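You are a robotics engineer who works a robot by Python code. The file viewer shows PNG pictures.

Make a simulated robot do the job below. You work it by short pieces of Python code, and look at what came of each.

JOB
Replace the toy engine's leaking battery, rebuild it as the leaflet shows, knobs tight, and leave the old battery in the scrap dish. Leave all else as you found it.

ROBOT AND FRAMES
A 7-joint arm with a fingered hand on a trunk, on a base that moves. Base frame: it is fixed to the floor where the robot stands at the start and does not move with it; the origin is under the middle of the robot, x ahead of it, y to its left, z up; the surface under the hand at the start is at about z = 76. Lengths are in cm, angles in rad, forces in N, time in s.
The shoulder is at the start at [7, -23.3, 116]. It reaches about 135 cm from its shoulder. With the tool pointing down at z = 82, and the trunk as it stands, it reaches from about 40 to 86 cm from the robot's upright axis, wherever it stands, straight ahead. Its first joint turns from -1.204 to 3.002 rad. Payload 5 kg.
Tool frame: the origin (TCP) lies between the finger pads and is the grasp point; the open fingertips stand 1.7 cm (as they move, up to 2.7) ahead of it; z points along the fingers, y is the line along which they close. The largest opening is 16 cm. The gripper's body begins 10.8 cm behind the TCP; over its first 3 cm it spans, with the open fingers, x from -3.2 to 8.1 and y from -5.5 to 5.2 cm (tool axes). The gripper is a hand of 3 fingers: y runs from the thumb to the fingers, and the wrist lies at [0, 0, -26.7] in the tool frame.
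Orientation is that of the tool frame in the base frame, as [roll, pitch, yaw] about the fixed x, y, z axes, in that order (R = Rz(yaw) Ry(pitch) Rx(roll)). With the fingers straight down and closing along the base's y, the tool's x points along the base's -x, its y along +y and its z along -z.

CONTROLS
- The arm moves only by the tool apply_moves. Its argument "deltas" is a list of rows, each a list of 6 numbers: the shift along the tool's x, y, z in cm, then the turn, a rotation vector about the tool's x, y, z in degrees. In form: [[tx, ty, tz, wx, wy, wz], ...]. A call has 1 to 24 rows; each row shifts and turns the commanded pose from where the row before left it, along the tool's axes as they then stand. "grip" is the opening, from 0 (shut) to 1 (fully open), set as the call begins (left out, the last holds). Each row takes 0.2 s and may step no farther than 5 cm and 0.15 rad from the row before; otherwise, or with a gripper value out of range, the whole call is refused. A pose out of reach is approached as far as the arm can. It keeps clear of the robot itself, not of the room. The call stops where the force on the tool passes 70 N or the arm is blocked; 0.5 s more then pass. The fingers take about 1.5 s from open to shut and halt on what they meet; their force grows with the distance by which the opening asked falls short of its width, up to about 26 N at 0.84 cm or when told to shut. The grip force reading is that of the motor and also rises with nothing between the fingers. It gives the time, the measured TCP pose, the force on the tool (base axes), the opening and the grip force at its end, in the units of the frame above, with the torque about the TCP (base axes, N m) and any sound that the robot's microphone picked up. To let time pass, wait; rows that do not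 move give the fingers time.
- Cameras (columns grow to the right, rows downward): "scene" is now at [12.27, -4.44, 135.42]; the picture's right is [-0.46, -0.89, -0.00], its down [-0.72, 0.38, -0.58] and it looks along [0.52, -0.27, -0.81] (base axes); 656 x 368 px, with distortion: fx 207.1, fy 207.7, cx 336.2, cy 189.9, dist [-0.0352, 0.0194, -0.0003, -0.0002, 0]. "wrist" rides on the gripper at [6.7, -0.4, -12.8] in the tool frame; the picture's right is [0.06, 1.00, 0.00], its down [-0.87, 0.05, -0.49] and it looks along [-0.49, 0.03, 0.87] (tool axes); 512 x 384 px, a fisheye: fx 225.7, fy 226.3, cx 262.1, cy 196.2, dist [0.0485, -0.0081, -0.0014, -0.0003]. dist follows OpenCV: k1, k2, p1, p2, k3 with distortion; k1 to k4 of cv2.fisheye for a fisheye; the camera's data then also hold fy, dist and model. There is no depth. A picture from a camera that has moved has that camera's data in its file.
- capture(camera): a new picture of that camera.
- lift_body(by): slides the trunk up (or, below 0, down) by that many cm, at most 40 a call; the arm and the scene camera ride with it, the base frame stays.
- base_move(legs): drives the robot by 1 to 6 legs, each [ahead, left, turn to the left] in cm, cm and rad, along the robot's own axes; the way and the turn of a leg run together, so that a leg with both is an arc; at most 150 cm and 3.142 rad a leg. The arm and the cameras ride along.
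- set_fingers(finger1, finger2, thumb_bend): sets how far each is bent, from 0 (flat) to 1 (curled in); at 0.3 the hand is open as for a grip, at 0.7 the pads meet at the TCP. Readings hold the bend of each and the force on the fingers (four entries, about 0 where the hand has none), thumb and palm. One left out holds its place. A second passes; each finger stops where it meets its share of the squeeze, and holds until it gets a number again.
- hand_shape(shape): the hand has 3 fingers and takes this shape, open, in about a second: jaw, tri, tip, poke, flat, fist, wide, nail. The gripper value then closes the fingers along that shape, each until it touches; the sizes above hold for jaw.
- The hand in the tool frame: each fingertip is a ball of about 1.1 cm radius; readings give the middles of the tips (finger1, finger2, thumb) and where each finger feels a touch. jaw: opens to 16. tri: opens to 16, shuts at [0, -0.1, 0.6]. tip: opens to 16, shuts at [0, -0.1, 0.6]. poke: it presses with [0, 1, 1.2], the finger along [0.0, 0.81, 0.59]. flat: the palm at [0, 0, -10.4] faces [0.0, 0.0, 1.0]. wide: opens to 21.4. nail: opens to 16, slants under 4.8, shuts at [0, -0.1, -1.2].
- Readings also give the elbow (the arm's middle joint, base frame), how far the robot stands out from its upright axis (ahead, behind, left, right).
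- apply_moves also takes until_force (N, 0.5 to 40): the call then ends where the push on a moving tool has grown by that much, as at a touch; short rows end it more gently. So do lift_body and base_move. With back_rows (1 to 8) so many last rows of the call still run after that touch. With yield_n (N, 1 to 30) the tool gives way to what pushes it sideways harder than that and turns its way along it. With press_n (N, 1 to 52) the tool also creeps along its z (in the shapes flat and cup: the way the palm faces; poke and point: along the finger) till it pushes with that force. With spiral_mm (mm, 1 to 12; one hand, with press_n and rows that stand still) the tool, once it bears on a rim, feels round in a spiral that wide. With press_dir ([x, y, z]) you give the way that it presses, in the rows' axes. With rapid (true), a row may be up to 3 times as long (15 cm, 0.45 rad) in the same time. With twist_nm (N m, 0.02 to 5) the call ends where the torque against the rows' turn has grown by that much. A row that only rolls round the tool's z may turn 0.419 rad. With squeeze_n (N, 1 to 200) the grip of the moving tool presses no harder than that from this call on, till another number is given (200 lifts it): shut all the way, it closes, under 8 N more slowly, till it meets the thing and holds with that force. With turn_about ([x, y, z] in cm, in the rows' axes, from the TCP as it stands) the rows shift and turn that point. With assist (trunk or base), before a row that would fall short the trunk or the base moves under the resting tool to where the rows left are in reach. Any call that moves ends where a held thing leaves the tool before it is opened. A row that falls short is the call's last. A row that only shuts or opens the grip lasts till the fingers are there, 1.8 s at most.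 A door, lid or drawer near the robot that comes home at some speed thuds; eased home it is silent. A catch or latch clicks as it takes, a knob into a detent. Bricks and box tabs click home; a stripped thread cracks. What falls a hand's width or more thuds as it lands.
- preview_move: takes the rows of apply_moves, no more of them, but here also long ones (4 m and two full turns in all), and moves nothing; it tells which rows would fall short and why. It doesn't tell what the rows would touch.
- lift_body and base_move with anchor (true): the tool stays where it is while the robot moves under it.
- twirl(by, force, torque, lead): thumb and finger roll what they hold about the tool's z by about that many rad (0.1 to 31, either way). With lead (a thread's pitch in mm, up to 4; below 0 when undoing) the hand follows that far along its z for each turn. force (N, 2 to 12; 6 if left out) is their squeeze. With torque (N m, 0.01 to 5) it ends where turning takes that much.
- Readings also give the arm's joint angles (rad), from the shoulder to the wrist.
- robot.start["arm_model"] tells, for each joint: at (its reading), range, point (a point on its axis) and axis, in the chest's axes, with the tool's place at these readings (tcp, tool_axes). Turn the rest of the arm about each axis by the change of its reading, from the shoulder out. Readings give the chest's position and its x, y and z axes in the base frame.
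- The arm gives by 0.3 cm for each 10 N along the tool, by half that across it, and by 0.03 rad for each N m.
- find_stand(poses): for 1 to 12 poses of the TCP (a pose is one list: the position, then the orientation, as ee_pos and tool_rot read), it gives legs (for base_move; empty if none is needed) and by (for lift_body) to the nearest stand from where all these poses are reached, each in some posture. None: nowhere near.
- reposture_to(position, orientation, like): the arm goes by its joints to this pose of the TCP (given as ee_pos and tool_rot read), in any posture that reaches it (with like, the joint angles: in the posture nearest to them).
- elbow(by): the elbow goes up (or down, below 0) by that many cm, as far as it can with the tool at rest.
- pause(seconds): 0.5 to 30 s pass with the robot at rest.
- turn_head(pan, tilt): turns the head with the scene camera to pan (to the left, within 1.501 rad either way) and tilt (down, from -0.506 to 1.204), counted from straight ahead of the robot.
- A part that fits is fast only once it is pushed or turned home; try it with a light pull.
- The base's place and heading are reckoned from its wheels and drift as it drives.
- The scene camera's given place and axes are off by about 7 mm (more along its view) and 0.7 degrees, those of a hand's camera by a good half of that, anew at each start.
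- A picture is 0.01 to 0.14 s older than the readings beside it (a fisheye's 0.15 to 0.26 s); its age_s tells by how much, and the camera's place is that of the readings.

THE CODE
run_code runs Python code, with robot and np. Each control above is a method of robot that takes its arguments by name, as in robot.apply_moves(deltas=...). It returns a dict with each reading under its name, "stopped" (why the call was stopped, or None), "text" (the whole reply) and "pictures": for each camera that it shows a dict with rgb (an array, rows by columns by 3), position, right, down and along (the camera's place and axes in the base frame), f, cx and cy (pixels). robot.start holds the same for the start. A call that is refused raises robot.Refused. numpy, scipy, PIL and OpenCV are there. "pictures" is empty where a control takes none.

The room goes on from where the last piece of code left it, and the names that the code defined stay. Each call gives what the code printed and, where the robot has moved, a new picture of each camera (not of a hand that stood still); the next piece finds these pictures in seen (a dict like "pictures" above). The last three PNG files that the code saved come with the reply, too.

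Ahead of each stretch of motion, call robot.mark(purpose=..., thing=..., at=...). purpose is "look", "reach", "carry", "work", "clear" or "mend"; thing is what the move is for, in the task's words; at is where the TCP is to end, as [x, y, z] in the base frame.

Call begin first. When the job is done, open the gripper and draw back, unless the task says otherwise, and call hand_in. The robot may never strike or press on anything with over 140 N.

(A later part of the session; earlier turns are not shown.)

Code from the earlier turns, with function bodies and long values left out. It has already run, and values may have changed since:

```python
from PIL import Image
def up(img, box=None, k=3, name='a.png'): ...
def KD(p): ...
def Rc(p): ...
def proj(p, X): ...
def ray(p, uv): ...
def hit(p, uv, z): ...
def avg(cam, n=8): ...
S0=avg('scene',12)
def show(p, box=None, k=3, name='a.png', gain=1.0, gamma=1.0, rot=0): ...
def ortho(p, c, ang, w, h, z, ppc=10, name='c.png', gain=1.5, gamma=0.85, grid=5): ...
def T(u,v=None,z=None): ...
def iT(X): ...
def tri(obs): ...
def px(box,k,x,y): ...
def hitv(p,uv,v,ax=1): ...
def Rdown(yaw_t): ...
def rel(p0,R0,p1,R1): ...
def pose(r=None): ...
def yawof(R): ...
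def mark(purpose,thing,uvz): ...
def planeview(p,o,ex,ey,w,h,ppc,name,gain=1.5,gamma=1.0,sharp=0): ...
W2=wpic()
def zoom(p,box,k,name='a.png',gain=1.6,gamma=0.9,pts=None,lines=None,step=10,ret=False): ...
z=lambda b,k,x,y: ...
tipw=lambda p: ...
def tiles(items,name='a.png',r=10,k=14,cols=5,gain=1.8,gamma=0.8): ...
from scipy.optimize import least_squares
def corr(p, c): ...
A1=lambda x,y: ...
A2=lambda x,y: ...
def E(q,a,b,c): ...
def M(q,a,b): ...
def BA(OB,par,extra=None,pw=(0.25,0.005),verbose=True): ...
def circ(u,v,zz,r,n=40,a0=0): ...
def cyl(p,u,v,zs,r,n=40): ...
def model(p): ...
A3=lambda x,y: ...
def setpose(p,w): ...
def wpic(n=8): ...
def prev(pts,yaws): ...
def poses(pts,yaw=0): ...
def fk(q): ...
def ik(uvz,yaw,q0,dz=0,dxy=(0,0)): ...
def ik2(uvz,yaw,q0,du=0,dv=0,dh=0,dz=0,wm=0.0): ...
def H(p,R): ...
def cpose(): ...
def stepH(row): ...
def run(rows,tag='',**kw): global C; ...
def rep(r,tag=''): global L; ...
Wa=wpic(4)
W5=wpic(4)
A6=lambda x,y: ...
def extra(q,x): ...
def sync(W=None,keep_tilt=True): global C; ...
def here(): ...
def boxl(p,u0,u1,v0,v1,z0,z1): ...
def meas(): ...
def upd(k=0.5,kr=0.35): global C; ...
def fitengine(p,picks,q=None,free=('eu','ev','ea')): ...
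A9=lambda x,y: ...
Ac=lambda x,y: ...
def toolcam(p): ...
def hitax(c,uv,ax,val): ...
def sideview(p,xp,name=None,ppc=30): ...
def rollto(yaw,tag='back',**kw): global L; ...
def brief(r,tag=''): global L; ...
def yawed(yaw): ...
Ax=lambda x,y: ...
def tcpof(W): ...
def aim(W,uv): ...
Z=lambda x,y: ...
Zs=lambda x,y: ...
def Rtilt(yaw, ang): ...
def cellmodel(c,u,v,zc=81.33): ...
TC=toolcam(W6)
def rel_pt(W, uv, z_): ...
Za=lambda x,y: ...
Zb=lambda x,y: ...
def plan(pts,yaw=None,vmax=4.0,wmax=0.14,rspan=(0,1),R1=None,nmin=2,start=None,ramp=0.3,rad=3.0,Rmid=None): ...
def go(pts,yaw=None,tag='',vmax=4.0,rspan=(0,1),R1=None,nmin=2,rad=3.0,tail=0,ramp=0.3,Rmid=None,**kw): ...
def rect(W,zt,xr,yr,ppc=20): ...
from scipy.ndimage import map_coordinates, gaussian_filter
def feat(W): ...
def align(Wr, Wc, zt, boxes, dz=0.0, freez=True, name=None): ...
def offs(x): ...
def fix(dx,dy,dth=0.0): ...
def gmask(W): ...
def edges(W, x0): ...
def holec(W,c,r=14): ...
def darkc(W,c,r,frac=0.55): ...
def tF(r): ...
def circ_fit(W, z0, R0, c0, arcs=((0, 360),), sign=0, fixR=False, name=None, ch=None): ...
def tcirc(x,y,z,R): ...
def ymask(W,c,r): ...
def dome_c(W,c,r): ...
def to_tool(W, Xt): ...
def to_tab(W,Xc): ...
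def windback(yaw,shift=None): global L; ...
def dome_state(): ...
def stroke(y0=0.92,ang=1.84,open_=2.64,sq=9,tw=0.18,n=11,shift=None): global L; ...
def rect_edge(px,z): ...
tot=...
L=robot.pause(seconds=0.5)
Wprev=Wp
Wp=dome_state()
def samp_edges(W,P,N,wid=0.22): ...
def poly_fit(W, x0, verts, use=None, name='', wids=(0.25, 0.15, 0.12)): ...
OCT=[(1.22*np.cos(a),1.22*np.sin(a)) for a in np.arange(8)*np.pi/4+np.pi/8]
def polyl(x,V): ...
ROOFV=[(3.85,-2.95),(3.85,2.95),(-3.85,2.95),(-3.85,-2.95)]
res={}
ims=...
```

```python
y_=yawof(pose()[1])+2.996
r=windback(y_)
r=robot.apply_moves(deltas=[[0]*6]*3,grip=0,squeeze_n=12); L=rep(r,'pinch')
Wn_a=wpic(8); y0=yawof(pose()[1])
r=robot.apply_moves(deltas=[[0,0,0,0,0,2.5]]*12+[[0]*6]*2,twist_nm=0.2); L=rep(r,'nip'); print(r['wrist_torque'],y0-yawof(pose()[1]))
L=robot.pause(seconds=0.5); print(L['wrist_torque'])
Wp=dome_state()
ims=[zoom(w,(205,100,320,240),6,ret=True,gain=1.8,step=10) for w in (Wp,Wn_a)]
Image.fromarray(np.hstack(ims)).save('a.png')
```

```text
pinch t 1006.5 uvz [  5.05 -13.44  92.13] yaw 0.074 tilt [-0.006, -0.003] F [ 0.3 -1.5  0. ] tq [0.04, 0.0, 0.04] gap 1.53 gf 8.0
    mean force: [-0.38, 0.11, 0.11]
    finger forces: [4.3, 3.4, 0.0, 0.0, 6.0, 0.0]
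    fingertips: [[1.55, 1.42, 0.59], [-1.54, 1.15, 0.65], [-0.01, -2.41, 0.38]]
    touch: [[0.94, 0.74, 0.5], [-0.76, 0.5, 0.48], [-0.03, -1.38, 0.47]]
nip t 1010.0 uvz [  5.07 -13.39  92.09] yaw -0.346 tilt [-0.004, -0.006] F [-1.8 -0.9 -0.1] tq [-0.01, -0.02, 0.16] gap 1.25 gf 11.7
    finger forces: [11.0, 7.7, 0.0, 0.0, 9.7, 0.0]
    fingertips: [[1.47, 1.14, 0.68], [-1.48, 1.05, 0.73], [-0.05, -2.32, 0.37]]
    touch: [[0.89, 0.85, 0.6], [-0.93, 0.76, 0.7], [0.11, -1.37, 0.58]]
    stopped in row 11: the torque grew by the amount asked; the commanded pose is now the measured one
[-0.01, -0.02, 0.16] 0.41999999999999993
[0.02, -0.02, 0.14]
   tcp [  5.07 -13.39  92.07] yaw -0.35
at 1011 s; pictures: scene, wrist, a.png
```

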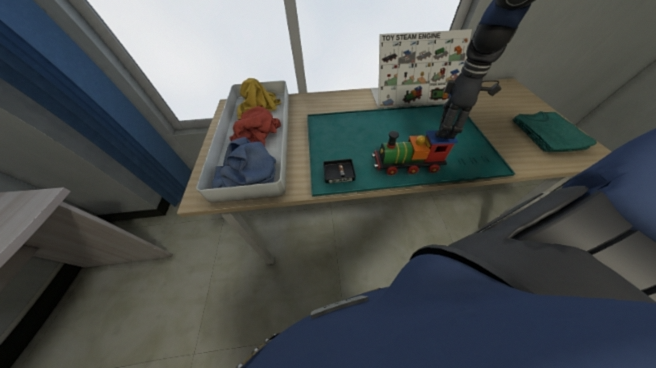

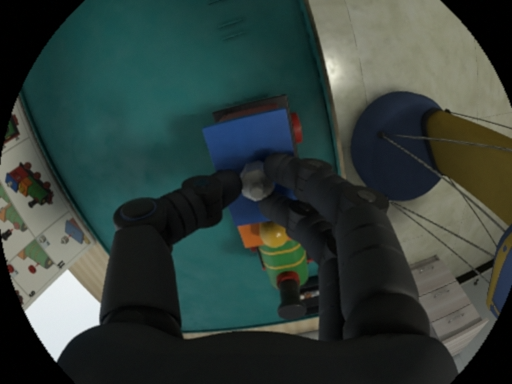

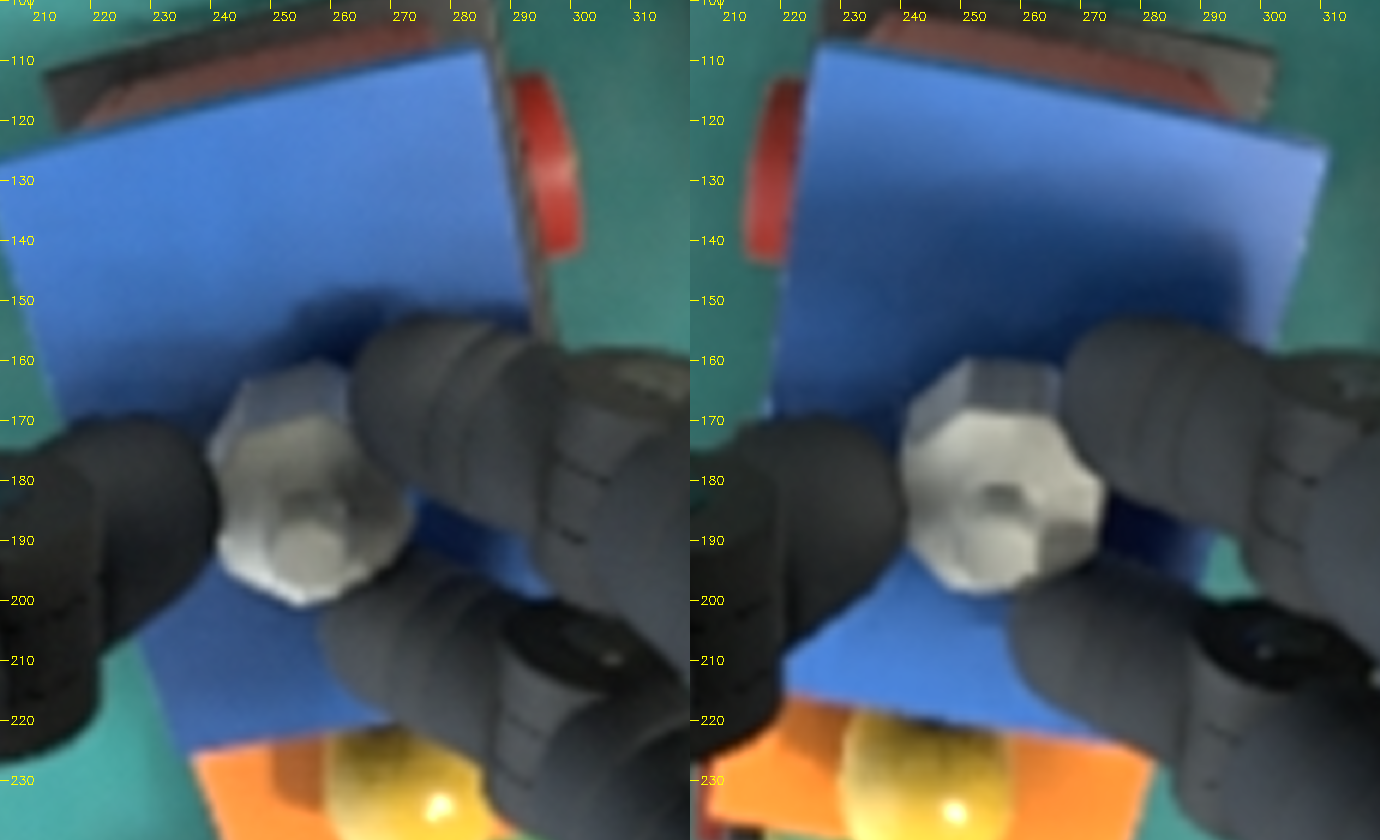

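```python
OCT=[(1.26*np.cos(a),1.26*np.sin(a)) for a in np.arange(8)*np.pi/4+np.pi/8]
a0=poly_fit(Wn_a,[0.3,-0.22,0.3,0.0],OCT,use=[3,4,5,6,7],name='before',wids=(0.18,0.12,0.1))
a1=poly_fit(Wp,[0.25,-0.22,0.3,-0.38],OCT,use=[3,4,5,6,7],name='after',wids=(0.18,0.12,0.1))
print('whistle turned by',(a1[3]-a0[3])+0.42)
ims=[zoom(w,(230,150,285,210),11,ret=True,gain=2.0,step=10,lines=[polyl(x,OCT)]) for w,x in ((Wp,a1),(Wn_a,a0))]
Image.fromarray(np.hstack(ims)).save('a.png')
```

```text
before [0.098, -0.222, 0.628, 0.035] res 0.012
after [-0.094, -0.267, 0.814, -0.395] res 0.010
whistle turned by -0.010274712328372071
at 1011 s; pictures: a.png
```

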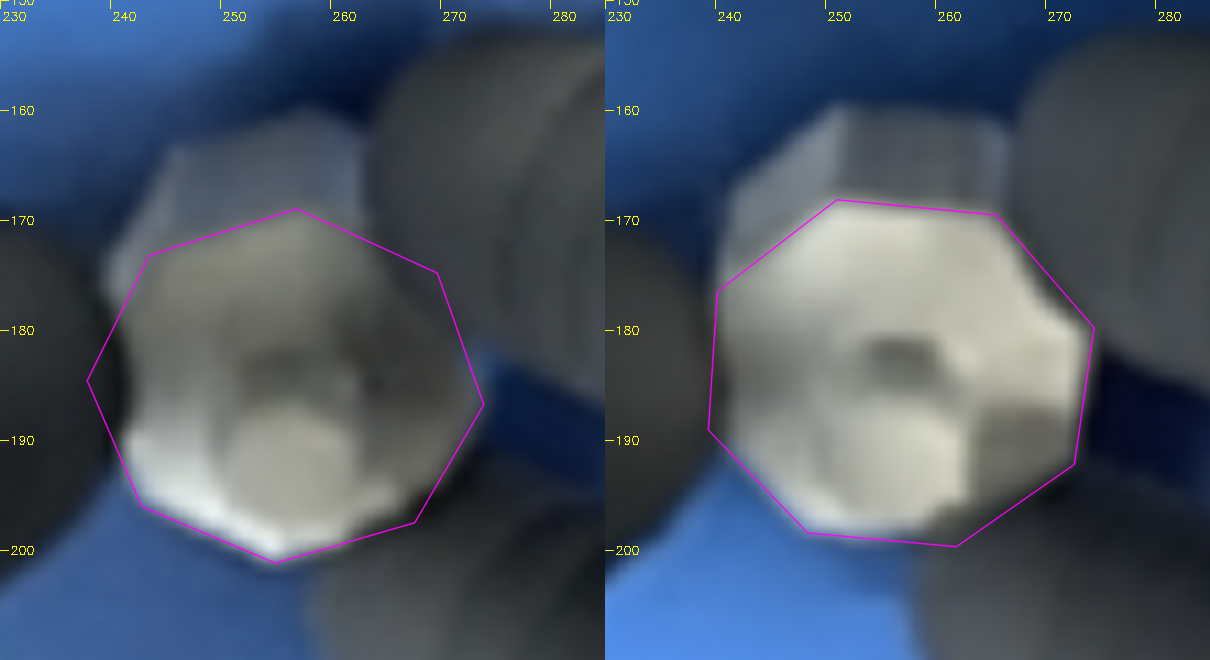

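```python
C=H(T(tcpof(Wp)),pose()[1]); h=here()
mark('clear','whistle',[8,-12,106])
run([[0]*6]*1,'open',grip=0.27)
go([[h[0],h[1],96.0]],tag='up',ramp=0.25,vmax=2.0)
go([[h[0],h[1],102.0],[8,-12,106]],yaw=0.0,tag='back',grip=1.0,rad=3,vmax=2.5,tail=3)
Wend=wpic(12); Send=avg('scene',24)
zoom(Wend,(120,60,400,340),4,'a.png',gain=1.7,step=20)
zoom(Send,(300,25,520,200),6,'b.png',gain=1.8,step=20)
```

```text
open t 1011.8 uvz [  5.13 -13.38  92.1 ] yaw -0.355 tilt [-0.005, -0.005] F [-0.5 -0.5 -0.1] tq [-0.01, -0.01, 0.01] gap 4.48 gf 0.0
    mean force: [-0.47, 0.36, 0.08]
    finger forces: [0.1, 0.0, 0.0, 0.0, 0.0, 0.0]
    fingertips: [[1.49, 3.22, 0.66], [-1.59, 3.21, 0.58], [0.06, -3.44, 0.51]]
    cmd [  5.07 -13.39  92.07] yaw -0.346 err [0.05 0.01 0.03] q [0.087, 2.192, -0.328, 2.248, -1.009, 0.351, -0.208]
up t 1012.7 uvz [  5.22 -13.44  96.02] yaw -0.355 tilt [-0.006, -0.005] F [ 0.2 -0.  -0.7] tq [-0.01, 0.03, -0.01] gap 4.44 gf 0.1
    finger forces: [0.0, 0.0, 0.0, 0.0, 0.0, 0.0]
    fingertips: [[1.49, 3.22, 0.66], [-1.59, 3.21, 0.58], [0.06, -3.44, 0.51]]
    cmd [  5.07 -13.39  96.  ] yaw -0.346 err [ 0.14 -0.06  0.02] q [0.129, 2.234, -0.309, 2.239, -1.031, 0.424, -0.216]
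back t 1014.7 uvz [  8.   -11.99 106.1 ] yaw -0.007 tilt [0.001, -0.006] F [-0.  -0.4  0.7] tq [-0.04, 0.0, 0.01] gap 15.99 gf 0.1
    mean force: [-0.15, -0.06, 0.05]
    finger forces: [0.1, 0.1, 0.0, 0.1, 0.1, 0.0]
    fingertips: [[1.51, 9.11, 0.69], [-1.53, 9.16, 0.56], [-0.01, -9.21, 0.55]]
    cmd [  8. -12. 106.] yaw -0.000 err [-0.    0.01  0.1 ] q [0.206, 2.327, -0.276, 2.131, -1.131, 0.602, -0.689]
at 1015 s; pictures: scene, wrist, a.png, b.png
```

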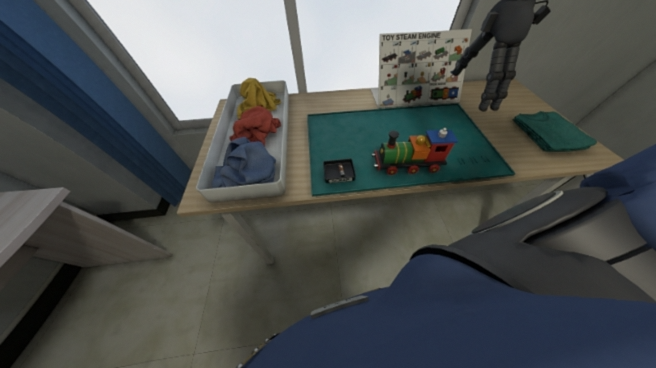

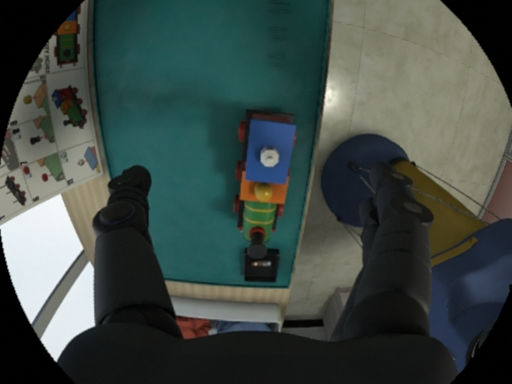

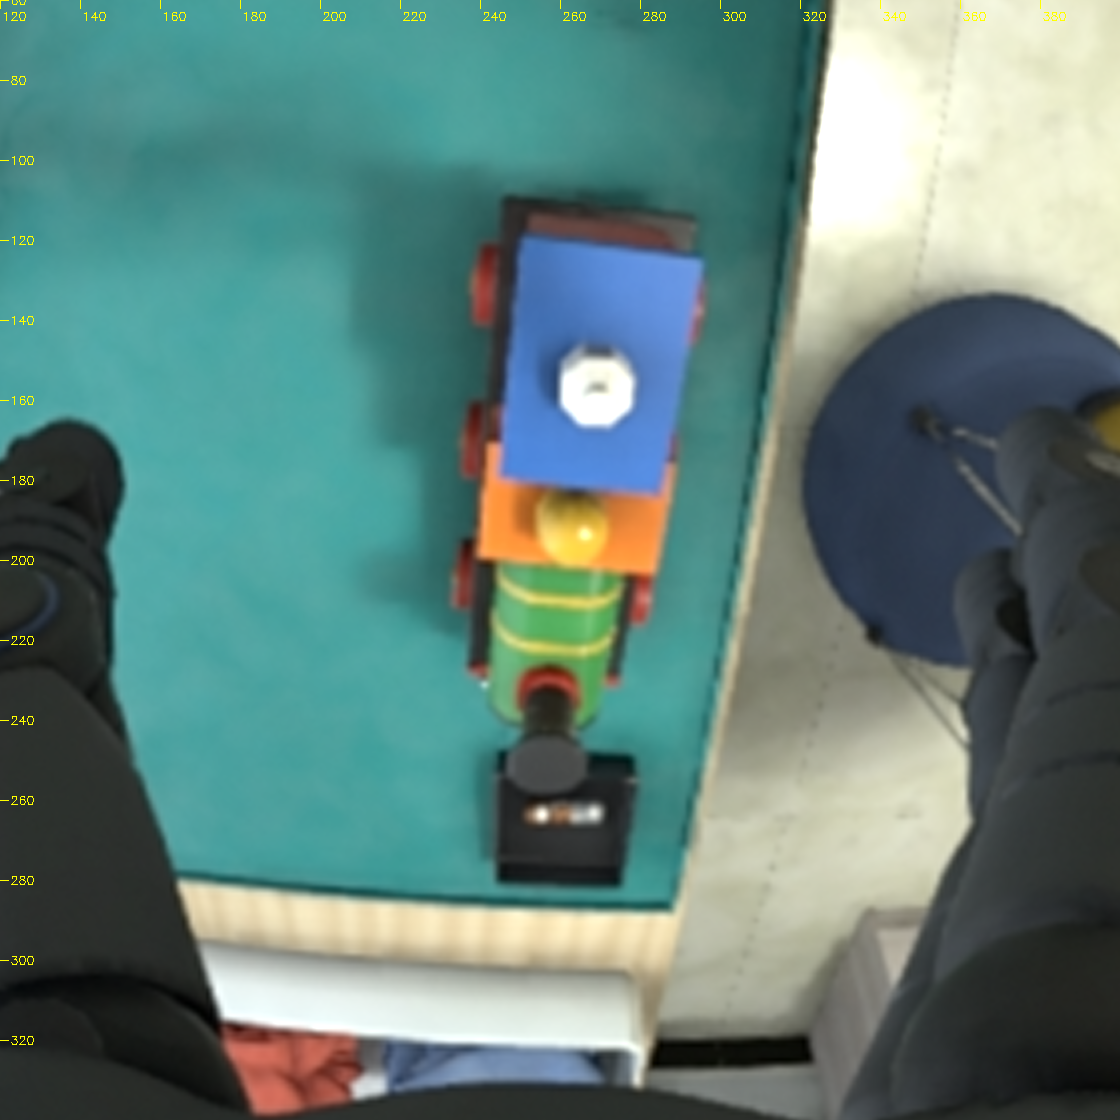

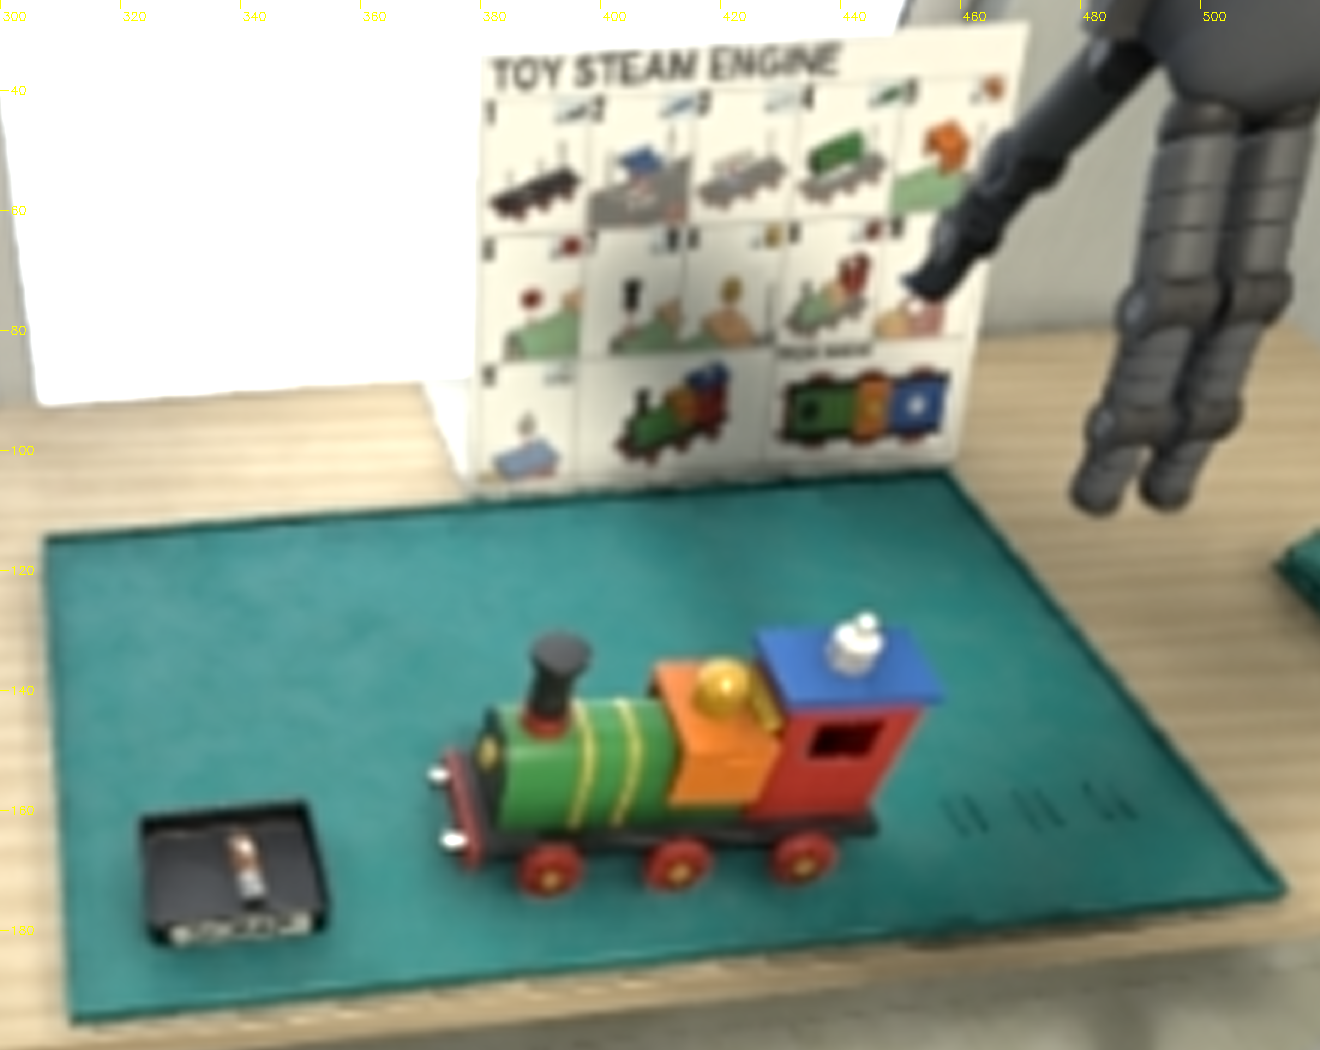

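```python
a=zoom(S0,(130,0,656,250),2.4,ret=True,gain=1.5,step=50); b=zoom(Send,(130,0,656,250),2.4,ret=True,gain=1.5,step=50)
Image.fromarray(np.vstack([a,b])).save('a.png')
ims=[zoom(w,(190,60,330,320),4,ret=True,gain=1.7,step=20) for w in (W2,Wend)]
Image.fromarray(np.hstack(ims)).save('b.png')
```

```text
at 1015 s; pictures: a.png, b.png
```

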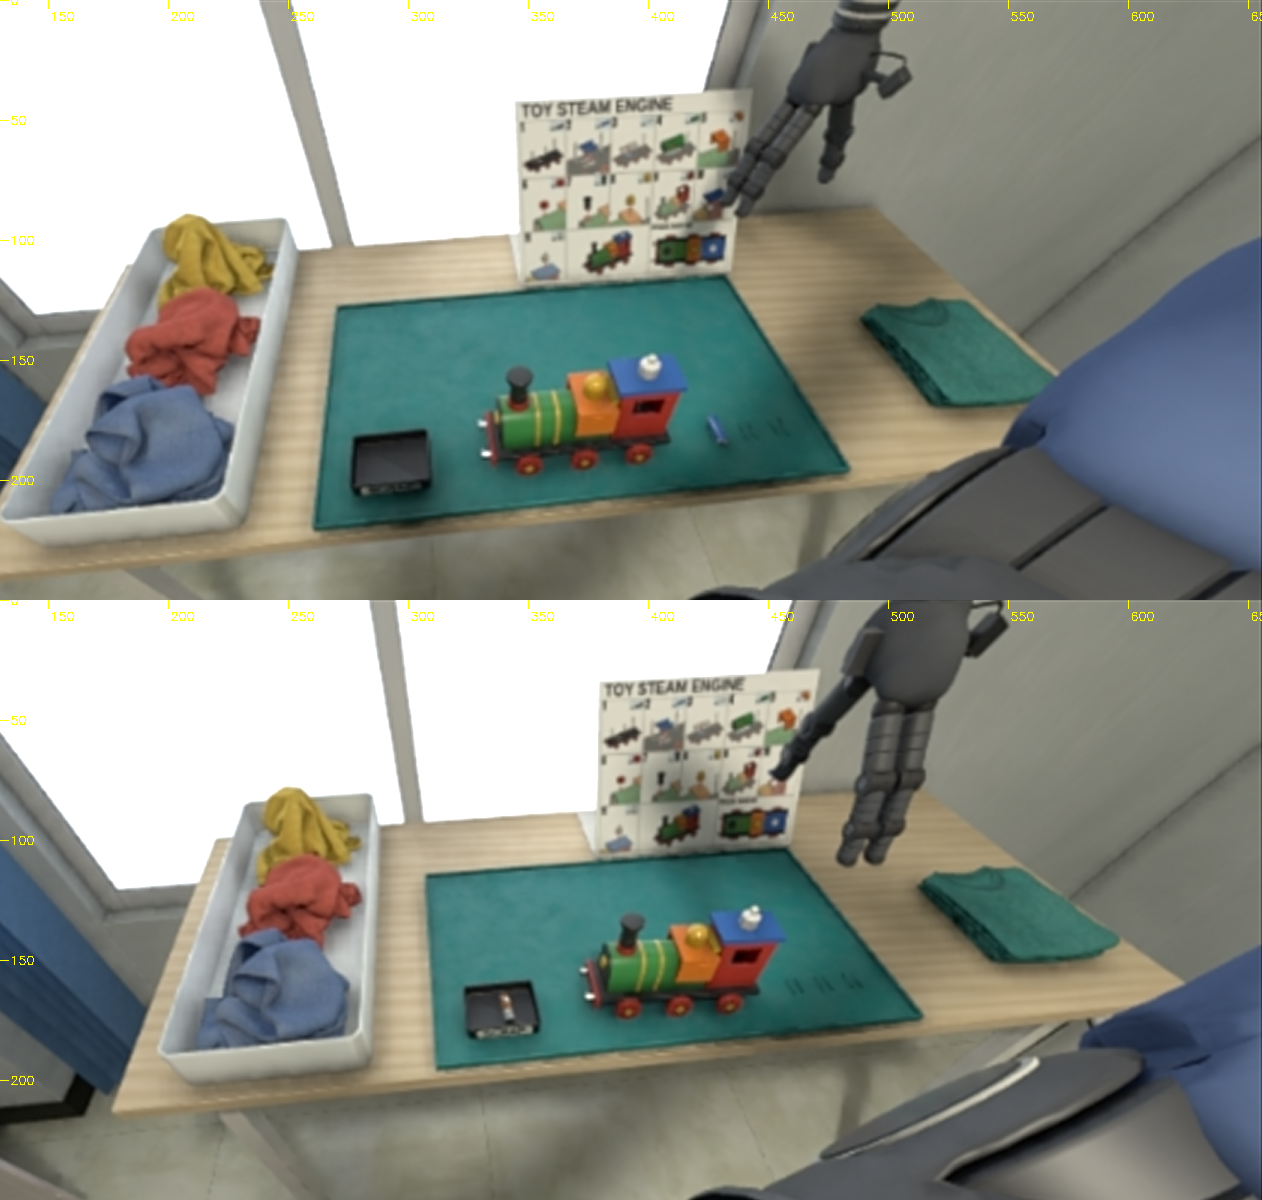

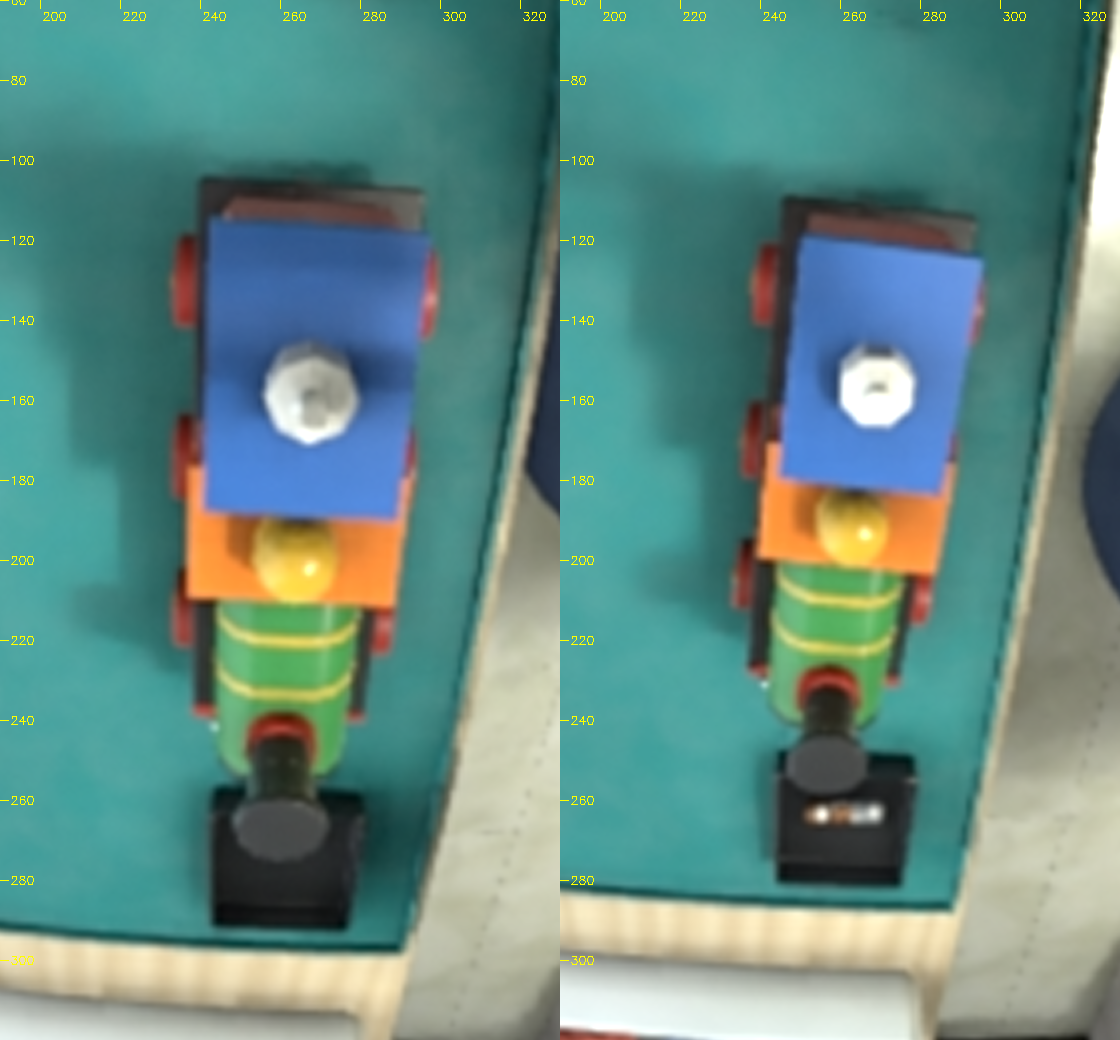

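Request:
hand_in()

```text
Handed in.
```

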